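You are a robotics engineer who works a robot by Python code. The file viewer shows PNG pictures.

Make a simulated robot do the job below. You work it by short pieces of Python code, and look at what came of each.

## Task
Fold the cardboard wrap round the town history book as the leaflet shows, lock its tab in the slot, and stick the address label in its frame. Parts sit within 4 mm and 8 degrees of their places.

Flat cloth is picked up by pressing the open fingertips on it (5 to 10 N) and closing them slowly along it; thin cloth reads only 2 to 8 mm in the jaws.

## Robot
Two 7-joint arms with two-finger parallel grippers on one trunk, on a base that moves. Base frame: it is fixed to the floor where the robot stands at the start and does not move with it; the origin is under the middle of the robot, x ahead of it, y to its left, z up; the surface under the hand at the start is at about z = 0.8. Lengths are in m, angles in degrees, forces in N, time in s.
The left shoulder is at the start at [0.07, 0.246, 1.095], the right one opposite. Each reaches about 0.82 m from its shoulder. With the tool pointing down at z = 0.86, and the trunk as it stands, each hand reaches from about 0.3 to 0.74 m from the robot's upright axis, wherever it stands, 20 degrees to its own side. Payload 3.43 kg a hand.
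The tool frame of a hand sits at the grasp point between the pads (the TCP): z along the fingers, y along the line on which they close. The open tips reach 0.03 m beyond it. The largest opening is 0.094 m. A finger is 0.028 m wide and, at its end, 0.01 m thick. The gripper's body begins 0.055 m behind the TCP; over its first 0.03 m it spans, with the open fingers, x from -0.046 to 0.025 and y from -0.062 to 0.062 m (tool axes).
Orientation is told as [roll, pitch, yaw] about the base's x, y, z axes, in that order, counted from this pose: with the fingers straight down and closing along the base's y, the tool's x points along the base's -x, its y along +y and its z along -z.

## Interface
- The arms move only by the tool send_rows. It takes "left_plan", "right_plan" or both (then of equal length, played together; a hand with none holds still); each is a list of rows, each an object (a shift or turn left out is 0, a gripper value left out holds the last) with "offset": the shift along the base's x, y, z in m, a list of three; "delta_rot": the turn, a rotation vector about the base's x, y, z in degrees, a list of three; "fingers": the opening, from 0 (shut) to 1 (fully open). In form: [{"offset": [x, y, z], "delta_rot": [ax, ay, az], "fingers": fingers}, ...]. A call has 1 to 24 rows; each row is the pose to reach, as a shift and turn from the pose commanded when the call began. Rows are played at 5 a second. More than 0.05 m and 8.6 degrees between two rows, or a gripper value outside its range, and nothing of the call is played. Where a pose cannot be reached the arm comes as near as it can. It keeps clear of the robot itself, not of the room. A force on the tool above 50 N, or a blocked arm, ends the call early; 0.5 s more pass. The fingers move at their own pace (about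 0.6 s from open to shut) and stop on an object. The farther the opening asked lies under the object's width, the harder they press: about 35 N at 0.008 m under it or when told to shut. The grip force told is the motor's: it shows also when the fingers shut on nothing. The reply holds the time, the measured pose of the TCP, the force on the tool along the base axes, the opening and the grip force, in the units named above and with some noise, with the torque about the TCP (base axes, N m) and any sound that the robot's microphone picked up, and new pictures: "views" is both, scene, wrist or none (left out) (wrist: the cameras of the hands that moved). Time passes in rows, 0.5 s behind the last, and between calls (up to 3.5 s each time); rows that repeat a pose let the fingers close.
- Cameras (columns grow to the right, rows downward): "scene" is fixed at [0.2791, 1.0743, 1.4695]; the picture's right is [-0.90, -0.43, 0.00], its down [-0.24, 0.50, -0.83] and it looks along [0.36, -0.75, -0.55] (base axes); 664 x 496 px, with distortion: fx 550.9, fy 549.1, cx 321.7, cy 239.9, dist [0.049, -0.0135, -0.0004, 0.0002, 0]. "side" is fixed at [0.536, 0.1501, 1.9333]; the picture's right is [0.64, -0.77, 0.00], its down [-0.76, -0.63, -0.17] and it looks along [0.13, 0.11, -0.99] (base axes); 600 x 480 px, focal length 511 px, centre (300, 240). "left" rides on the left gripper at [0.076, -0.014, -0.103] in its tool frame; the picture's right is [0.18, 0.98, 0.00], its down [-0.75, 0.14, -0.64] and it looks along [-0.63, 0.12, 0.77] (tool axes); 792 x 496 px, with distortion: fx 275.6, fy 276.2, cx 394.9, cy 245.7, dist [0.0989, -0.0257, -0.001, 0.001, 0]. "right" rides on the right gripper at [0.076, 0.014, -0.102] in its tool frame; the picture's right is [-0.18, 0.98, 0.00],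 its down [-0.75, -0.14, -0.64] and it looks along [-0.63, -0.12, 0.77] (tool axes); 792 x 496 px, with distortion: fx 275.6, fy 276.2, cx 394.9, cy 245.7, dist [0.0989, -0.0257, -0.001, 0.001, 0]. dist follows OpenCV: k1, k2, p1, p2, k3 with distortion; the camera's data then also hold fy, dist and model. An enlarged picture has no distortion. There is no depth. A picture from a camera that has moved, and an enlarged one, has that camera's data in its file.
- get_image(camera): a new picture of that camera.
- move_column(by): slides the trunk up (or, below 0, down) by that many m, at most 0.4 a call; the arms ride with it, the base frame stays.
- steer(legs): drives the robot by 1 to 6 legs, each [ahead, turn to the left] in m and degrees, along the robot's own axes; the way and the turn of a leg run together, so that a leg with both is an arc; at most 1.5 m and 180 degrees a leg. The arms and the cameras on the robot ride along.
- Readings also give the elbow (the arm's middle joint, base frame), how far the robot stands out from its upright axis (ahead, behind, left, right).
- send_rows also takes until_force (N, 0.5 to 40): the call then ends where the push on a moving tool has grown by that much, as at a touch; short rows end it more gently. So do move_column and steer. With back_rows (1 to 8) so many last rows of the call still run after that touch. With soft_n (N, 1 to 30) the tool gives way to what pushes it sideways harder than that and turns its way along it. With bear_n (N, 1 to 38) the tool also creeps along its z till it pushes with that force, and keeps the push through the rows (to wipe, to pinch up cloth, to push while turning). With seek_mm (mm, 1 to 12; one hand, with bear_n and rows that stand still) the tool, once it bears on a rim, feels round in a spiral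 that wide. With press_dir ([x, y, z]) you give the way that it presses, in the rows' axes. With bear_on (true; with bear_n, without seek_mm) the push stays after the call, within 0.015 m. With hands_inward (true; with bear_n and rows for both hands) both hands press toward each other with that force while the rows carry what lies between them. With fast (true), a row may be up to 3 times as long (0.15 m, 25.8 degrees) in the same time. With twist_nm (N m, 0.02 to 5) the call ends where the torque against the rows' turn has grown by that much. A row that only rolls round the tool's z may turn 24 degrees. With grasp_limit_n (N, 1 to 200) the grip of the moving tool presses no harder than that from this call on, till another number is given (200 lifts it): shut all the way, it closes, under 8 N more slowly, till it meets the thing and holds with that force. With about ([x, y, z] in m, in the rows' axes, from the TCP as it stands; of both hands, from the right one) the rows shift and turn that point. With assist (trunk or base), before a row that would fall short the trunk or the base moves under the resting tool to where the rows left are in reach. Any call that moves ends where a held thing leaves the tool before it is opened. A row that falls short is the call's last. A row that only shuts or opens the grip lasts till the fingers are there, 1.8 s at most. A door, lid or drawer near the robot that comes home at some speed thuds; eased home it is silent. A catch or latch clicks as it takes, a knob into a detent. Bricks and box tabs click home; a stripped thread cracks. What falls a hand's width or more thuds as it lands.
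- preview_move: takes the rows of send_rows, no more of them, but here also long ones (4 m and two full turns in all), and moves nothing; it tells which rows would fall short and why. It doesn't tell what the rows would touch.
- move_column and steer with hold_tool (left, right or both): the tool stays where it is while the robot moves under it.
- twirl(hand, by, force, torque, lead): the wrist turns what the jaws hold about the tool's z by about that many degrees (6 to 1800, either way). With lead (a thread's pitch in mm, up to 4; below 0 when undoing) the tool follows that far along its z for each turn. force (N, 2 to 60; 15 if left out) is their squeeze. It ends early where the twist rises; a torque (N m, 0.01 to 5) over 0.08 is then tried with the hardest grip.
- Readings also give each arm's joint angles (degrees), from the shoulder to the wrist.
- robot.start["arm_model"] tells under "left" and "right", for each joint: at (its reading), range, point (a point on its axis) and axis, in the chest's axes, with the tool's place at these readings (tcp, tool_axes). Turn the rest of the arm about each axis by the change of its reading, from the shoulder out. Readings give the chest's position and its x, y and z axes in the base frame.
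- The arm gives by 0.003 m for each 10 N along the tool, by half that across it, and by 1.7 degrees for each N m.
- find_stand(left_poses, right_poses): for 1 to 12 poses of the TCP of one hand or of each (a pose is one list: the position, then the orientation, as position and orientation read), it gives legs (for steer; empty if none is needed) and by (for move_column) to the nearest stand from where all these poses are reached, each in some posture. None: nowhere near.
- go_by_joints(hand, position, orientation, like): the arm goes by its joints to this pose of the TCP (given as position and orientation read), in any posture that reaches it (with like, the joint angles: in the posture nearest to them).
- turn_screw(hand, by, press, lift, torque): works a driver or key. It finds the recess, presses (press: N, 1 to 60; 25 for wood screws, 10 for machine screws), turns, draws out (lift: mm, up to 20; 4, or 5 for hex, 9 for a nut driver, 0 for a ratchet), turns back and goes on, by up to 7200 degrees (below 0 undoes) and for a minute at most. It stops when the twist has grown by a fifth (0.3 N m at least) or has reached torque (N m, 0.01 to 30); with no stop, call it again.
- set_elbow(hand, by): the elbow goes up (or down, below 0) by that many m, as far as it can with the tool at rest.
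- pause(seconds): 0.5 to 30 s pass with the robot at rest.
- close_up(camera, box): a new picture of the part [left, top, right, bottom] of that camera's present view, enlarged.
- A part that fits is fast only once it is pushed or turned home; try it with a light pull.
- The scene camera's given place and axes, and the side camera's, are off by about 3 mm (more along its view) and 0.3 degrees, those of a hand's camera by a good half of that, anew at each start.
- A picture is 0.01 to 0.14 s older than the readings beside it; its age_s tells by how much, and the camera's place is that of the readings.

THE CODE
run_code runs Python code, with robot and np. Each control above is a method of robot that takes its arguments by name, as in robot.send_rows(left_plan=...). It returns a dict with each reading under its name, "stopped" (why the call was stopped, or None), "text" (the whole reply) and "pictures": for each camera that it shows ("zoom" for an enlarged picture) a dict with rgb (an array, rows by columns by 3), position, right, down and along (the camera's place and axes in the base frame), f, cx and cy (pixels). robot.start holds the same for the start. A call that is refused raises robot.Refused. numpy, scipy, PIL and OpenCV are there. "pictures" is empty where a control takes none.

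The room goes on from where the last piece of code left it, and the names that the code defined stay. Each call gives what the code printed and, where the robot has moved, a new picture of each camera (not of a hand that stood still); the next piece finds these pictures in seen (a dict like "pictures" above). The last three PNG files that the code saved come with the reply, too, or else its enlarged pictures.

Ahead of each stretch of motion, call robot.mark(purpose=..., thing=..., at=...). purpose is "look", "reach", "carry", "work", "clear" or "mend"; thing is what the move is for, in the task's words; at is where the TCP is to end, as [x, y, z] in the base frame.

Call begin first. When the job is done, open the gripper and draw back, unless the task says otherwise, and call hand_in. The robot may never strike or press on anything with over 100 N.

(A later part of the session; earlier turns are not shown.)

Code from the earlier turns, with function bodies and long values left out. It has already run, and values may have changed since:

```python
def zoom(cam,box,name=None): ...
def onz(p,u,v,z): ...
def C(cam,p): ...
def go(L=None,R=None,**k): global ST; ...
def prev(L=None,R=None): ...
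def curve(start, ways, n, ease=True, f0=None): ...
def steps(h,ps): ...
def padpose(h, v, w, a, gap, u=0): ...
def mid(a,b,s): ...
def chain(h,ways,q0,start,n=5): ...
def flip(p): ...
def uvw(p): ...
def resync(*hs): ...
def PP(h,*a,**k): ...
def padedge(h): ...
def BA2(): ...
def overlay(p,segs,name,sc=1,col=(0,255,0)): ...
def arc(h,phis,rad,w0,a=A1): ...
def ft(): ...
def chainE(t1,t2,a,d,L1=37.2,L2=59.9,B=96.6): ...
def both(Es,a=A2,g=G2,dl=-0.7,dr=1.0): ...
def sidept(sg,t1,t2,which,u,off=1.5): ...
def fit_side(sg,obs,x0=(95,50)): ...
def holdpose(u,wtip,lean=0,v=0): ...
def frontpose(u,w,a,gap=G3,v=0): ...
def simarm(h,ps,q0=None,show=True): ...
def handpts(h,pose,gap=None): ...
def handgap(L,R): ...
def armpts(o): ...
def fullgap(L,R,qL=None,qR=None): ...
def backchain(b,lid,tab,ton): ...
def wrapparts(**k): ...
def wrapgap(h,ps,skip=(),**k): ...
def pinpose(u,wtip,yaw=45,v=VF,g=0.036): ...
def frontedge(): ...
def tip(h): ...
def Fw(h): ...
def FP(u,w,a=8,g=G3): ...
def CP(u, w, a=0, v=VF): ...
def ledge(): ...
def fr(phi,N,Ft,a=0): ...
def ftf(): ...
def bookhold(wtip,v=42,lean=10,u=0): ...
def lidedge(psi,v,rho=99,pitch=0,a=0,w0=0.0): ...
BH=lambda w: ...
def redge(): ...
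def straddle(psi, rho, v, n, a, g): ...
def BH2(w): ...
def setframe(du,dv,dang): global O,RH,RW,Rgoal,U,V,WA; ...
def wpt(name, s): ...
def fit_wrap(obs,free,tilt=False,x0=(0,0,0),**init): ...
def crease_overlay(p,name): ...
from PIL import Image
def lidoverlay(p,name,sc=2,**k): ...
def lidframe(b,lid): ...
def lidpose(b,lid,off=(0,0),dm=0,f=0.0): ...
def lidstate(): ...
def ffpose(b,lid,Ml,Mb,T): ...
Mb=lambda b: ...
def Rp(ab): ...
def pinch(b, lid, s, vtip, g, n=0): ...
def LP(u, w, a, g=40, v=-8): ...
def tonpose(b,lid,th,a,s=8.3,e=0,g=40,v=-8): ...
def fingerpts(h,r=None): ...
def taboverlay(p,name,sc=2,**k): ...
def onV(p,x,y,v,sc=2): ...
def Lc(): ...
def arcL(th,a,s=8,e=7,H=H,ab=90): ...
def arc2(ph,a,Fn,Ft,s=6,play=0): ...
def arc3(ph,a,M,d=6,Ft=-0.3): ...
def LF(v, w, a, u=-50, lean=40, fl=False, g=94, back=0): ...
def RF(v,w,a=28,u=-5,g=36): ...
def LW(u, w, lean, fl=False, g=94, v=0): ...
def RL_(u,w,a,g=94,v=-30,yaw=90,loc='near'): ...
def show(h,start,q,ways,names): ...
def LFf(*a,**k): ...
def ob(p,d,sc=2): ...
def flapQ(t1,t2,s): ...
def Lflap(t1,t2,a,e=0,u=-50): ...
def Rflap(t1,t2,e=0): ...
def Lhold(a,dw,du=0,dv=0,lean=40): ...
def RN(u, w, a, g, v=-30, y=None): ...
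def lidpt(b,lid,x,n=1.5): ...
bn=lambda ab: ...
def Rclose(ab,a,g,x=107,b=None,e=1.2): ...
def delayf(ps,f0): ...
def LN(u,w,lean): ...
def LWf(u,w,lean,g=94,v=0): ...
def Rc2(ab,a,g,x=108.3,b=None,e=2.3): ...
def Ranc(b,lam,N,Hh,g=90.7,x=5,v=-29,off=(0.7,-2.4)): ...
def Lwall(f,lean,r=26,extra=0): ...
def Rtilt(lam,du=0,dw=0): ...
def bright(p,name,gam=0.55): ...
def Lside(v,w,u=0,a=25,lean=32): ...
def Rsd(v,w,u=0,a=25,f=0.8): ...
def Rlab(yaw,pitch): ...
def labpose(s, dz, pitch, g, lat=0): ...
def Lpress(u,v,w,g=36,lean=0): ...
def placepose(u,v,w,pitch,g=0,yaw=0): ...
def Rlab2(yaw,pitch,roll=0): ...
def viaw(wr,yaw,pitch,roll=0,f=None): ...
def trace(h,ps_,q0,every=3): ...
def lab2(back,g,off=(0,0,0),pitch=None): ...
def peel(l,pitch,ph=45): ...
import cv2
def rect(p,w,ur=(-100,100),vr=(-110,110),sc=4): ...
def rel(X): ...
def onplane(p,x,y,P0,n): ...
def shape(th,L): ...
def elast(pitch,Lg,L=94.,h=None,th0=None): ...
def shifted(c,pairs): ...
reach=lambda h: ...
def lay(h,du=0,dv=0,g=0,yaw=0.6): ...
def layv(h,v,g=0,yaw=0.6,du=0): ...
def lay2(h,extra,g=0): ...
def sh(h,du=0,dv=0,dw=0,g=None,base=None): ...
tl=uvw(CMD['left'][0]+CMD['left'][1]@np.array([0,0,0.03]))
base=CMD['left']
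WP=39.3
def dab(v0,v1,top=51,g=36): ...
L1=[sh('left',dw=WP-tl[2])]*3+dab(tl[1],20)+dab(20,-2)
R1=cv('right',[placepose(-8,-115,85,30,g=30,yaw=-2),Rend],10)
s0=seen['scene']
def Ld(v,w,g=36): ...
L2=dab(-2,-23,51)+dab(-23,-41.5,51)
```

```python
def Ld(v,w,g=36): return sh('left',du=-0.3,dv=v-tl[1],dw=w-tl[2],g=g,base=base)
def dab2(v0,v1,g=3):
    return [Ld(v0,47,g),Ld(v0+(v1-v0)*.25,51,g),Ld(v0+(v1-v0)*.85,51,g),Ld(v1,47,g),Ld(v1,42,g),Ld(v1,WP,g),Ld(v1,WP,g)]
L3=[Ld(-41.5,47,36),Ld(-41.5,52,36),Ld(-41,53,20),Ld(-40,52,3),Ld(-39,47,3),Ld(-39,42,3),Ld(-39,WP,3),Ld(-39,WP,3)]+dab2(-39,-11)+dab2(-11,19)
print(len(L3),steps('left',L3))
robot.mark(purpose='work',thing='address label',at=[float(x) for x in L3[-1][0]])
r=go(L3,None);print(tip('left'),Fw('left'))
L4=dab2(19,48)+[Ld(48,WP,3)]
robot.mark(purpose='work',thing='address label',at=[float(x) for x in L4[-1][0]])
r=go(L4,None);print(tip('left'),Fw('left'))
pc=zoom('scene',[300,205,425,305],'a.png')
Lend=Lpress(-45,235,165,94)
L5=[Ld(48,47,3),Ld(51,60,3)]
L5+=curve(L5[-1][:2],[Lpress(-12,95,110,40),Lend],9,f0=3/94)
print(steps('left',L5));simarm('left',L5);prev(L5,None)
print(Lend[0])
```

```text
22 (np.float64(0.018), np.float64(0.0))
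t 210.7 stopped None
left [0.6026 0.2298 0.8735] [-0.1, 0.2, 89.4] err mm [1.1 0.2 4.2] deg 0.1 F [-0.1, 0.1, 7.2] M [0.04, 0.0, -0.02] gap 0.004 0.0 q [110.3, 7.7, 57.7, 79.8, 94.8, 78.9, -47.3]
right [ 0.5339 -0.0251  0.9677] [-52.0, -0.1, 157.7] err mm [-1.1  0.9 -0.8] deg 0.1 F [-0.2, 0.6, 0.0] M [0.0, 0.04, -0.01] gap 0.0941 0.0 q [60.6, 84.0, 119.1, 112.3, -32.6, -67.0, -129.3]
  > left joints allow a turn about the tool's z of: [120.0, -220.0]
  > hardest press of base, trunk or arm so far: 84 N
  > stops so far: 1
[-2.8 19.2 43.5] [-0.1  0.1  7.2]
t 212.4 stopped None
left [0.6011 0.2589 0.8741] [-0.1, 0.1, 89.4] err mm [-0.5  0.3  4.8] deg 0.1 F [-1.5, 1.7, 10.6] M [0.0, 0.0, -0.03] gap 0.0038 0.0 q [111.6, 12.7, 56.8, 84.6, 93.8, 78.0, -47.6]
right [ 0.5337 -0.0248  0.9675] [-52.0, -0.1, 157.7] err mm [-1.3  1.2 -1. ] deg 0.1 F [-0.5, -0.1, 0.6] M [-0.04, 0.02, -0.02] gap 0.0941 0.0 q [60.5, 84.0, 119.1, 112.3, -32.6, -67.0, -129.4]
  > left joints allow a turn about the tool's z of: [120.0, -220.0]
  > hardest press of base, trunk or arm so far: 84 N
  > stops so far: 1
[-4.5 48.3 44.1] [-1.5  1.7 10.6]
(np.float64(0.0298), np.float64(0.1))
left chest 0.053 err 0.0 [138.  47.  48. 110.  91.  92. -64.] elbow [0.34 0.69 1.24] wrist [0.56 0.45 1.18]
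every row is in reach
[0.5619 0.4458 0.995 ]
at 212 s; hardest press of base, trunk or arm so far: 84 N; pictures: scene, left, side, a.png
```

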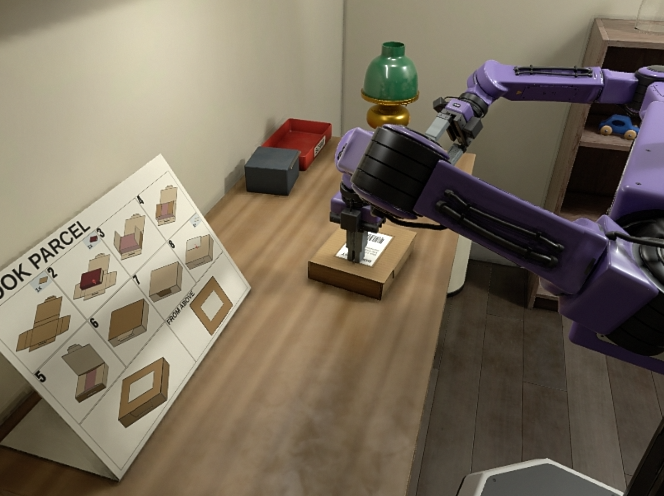

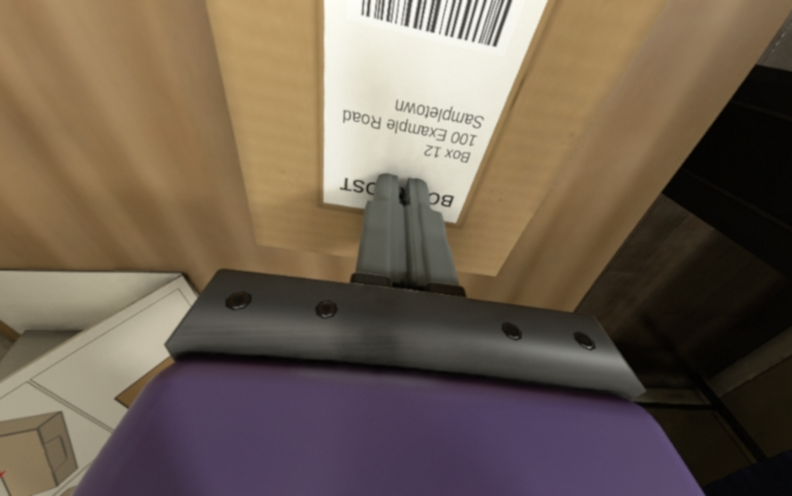

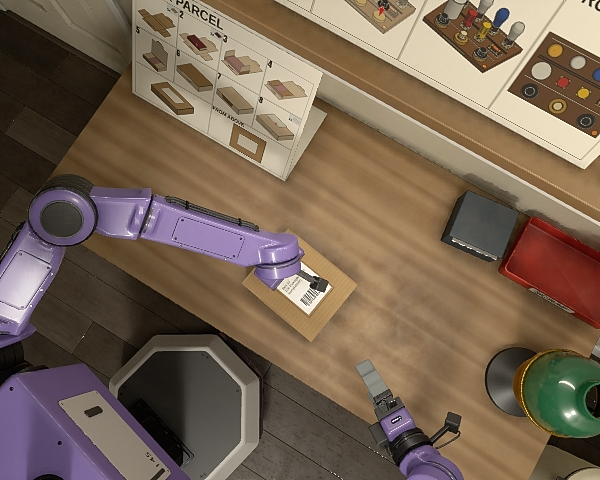

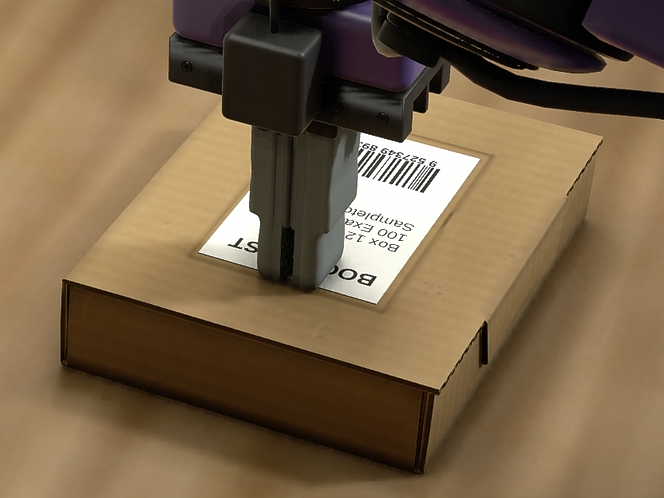

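```python
robot.mark(purpose='clear',thing='address label',at=[float(x) for x in L5[-1][0]])
r=go(L5,None)
ps=zoom('side',[235,220,365,345],'a.png')
pc=zoom('scene',[300,205,425,305],'b.png')
pRz=zoom('right',[300,0,480,200],'c.png')
```

```text
t 215.1 stopped None
left [0.5643 0.4466 0.995 ] [-0.3, 0.0, 89.7] err mm [ 2.4  0.8 -0. ] deg 0.3 F [-0.2, -0.4, 0.0] M [-0.03, -0.02, 0.02] gap 0.094 0.0 q [137.8, 47.0, 48.7, 110.1, 90.1, 92.9, -64.5]
right [ 0.5348 -0.0254  0.968 ] [-52.0, -0.1, 157.7] err mm [-0.2  0.6 -0.5] deg 0.1 F [-0.3, -0.2, -0.3] M [0.01, 0.05, 0.0] gap 0.0941 0.0 q [60.6, 84.0, 119.1, 112.3, -32.6, -67.0, -129.3]
  > left joints allow a turn about the tool's z of: [100.0, -240.0]
  > hardest press of base, trunk or arm so far: 84 N
  > stops so far: 1
at 215 s; hardest press of base, trunk or arm so far: 84 N; pictures: scene, left, side, a.png, b.png, c.png
```

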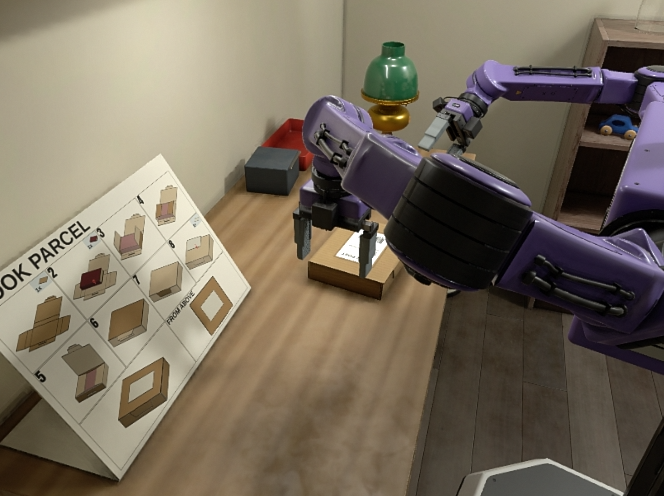

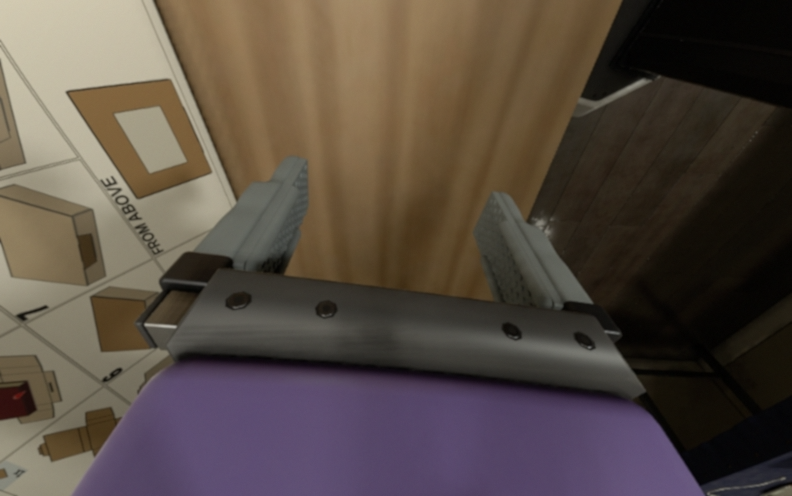

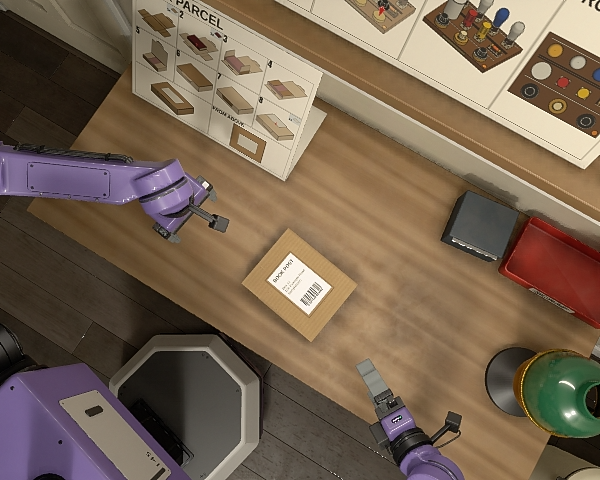

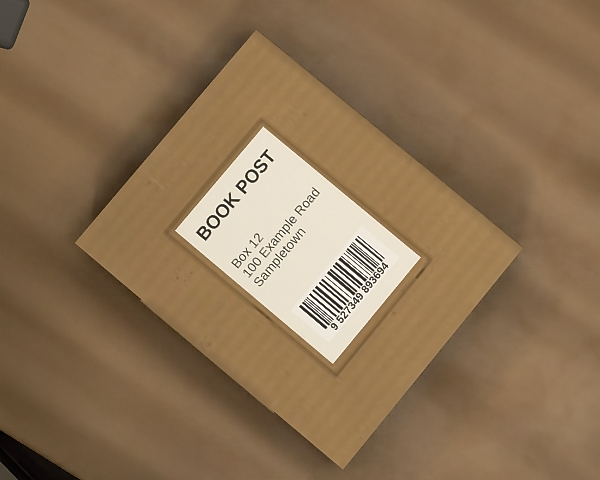

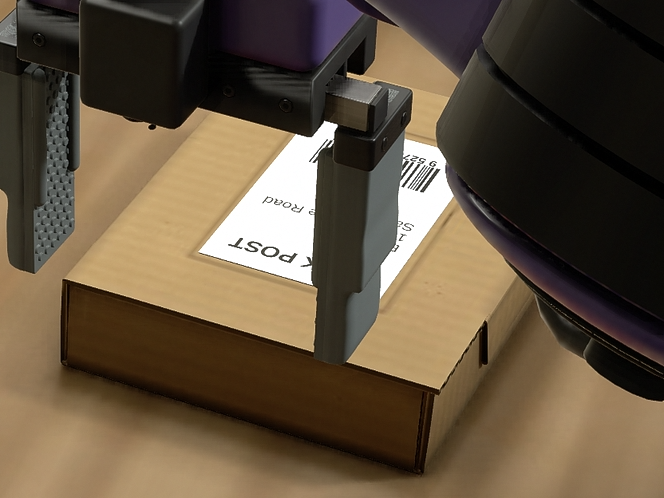

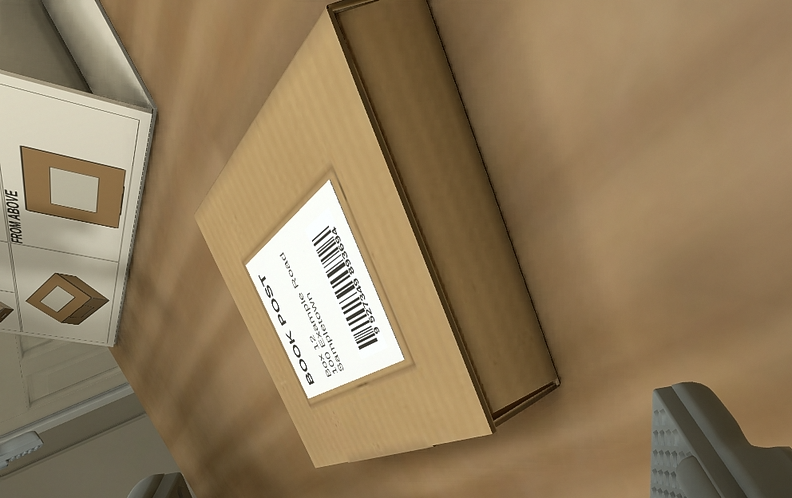

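```python
cs=C('side',ps)
im,us,vs=rect(cs,43.4);Image.fromarray(im).save('a.png')
m=(im[...,2]>150).astype(np.uint8)
cn=max(cv2.findContours(m,cv2.RETR_EXTERNAL,cv2.CHAIN_APPROX_NONE)[0],key=cv2.contourArea)
(cx,cy),(a,b),ang=cv2.minAreaRect(cn)
print('label centre U,V',100-cy/4,110-cx/4,'size',a/4,b/4,'angle',ang)
g=im.astype(float).mean(2)
rowp=g[:,260:620].mean(1);colp=g[300:520].mean(0)
f=lambda p,a,b:(a+np.argmin(p[a:b]))/4
fu=(100-f(rowp,238,254),100-f(rowp,572,590));fv=(110-f(colp,176,193),110-f(colp,668,690))
print('frame U',fu,np.mean(fu),'V',fv,np.mean(fv))
pt=zoom('scene',[372,255,408,300],'b.png')
pt2=zoom('right',[355,150,465,200],'c.png')
```

```text
label centre U,V -2.776031494140625 2.30419921875 size 114.4286117553711 76.35016632080078 angle 0.2407371699810028
frame U (np.float64(38.0), np.float64(-44.5)) -3.25 V (np.float64(63.25), np.float64(-60.25)) 1.5
at 215 s; hardest press of base, trunk or arm so far: 84 N; pictures: a.png, b.png, c.png
```

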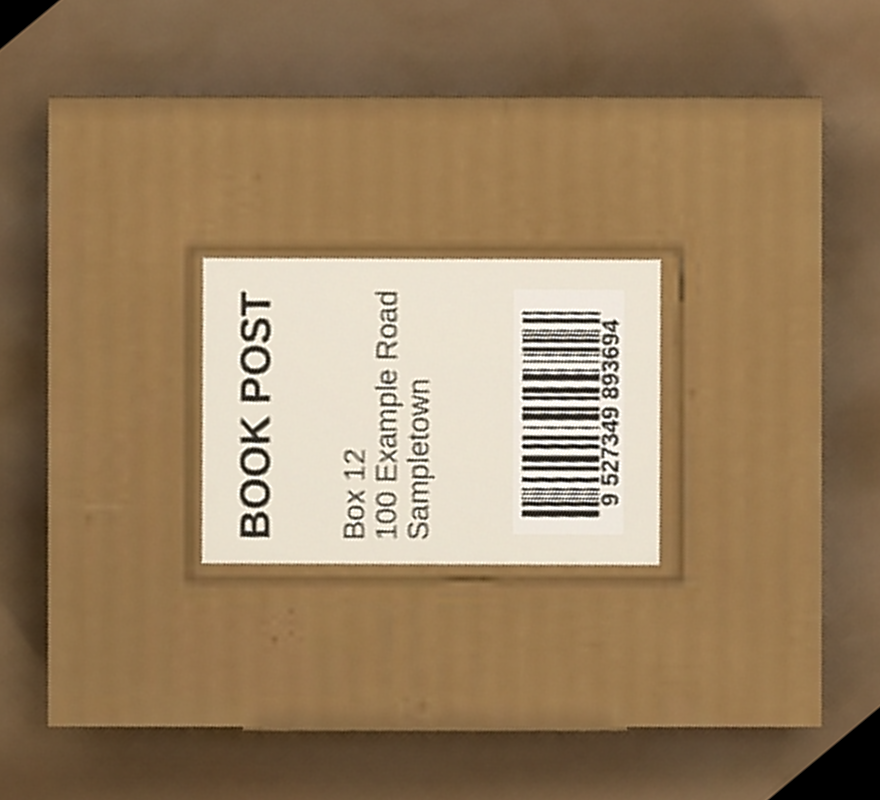

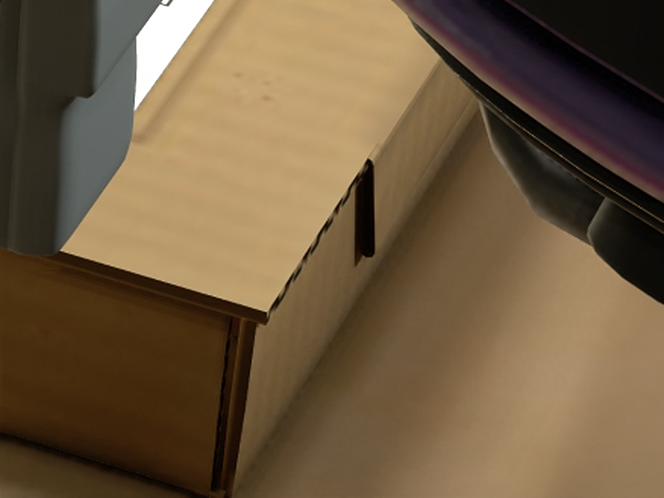

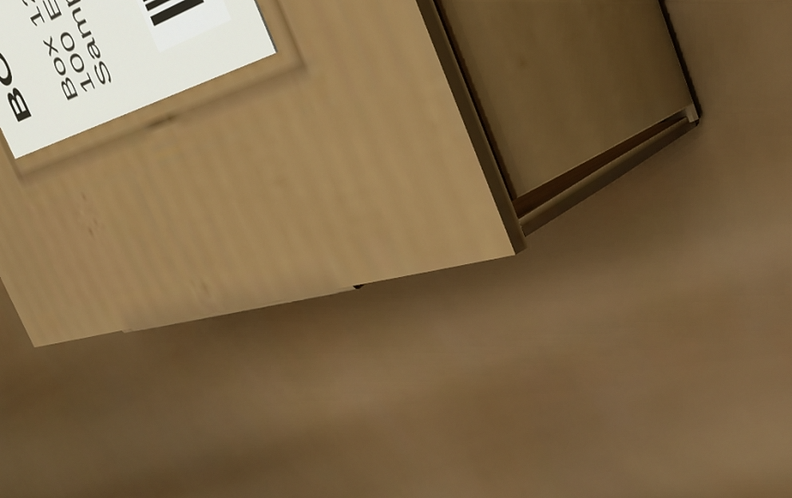

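Request:
hand_in()

```text
Handed in.
```

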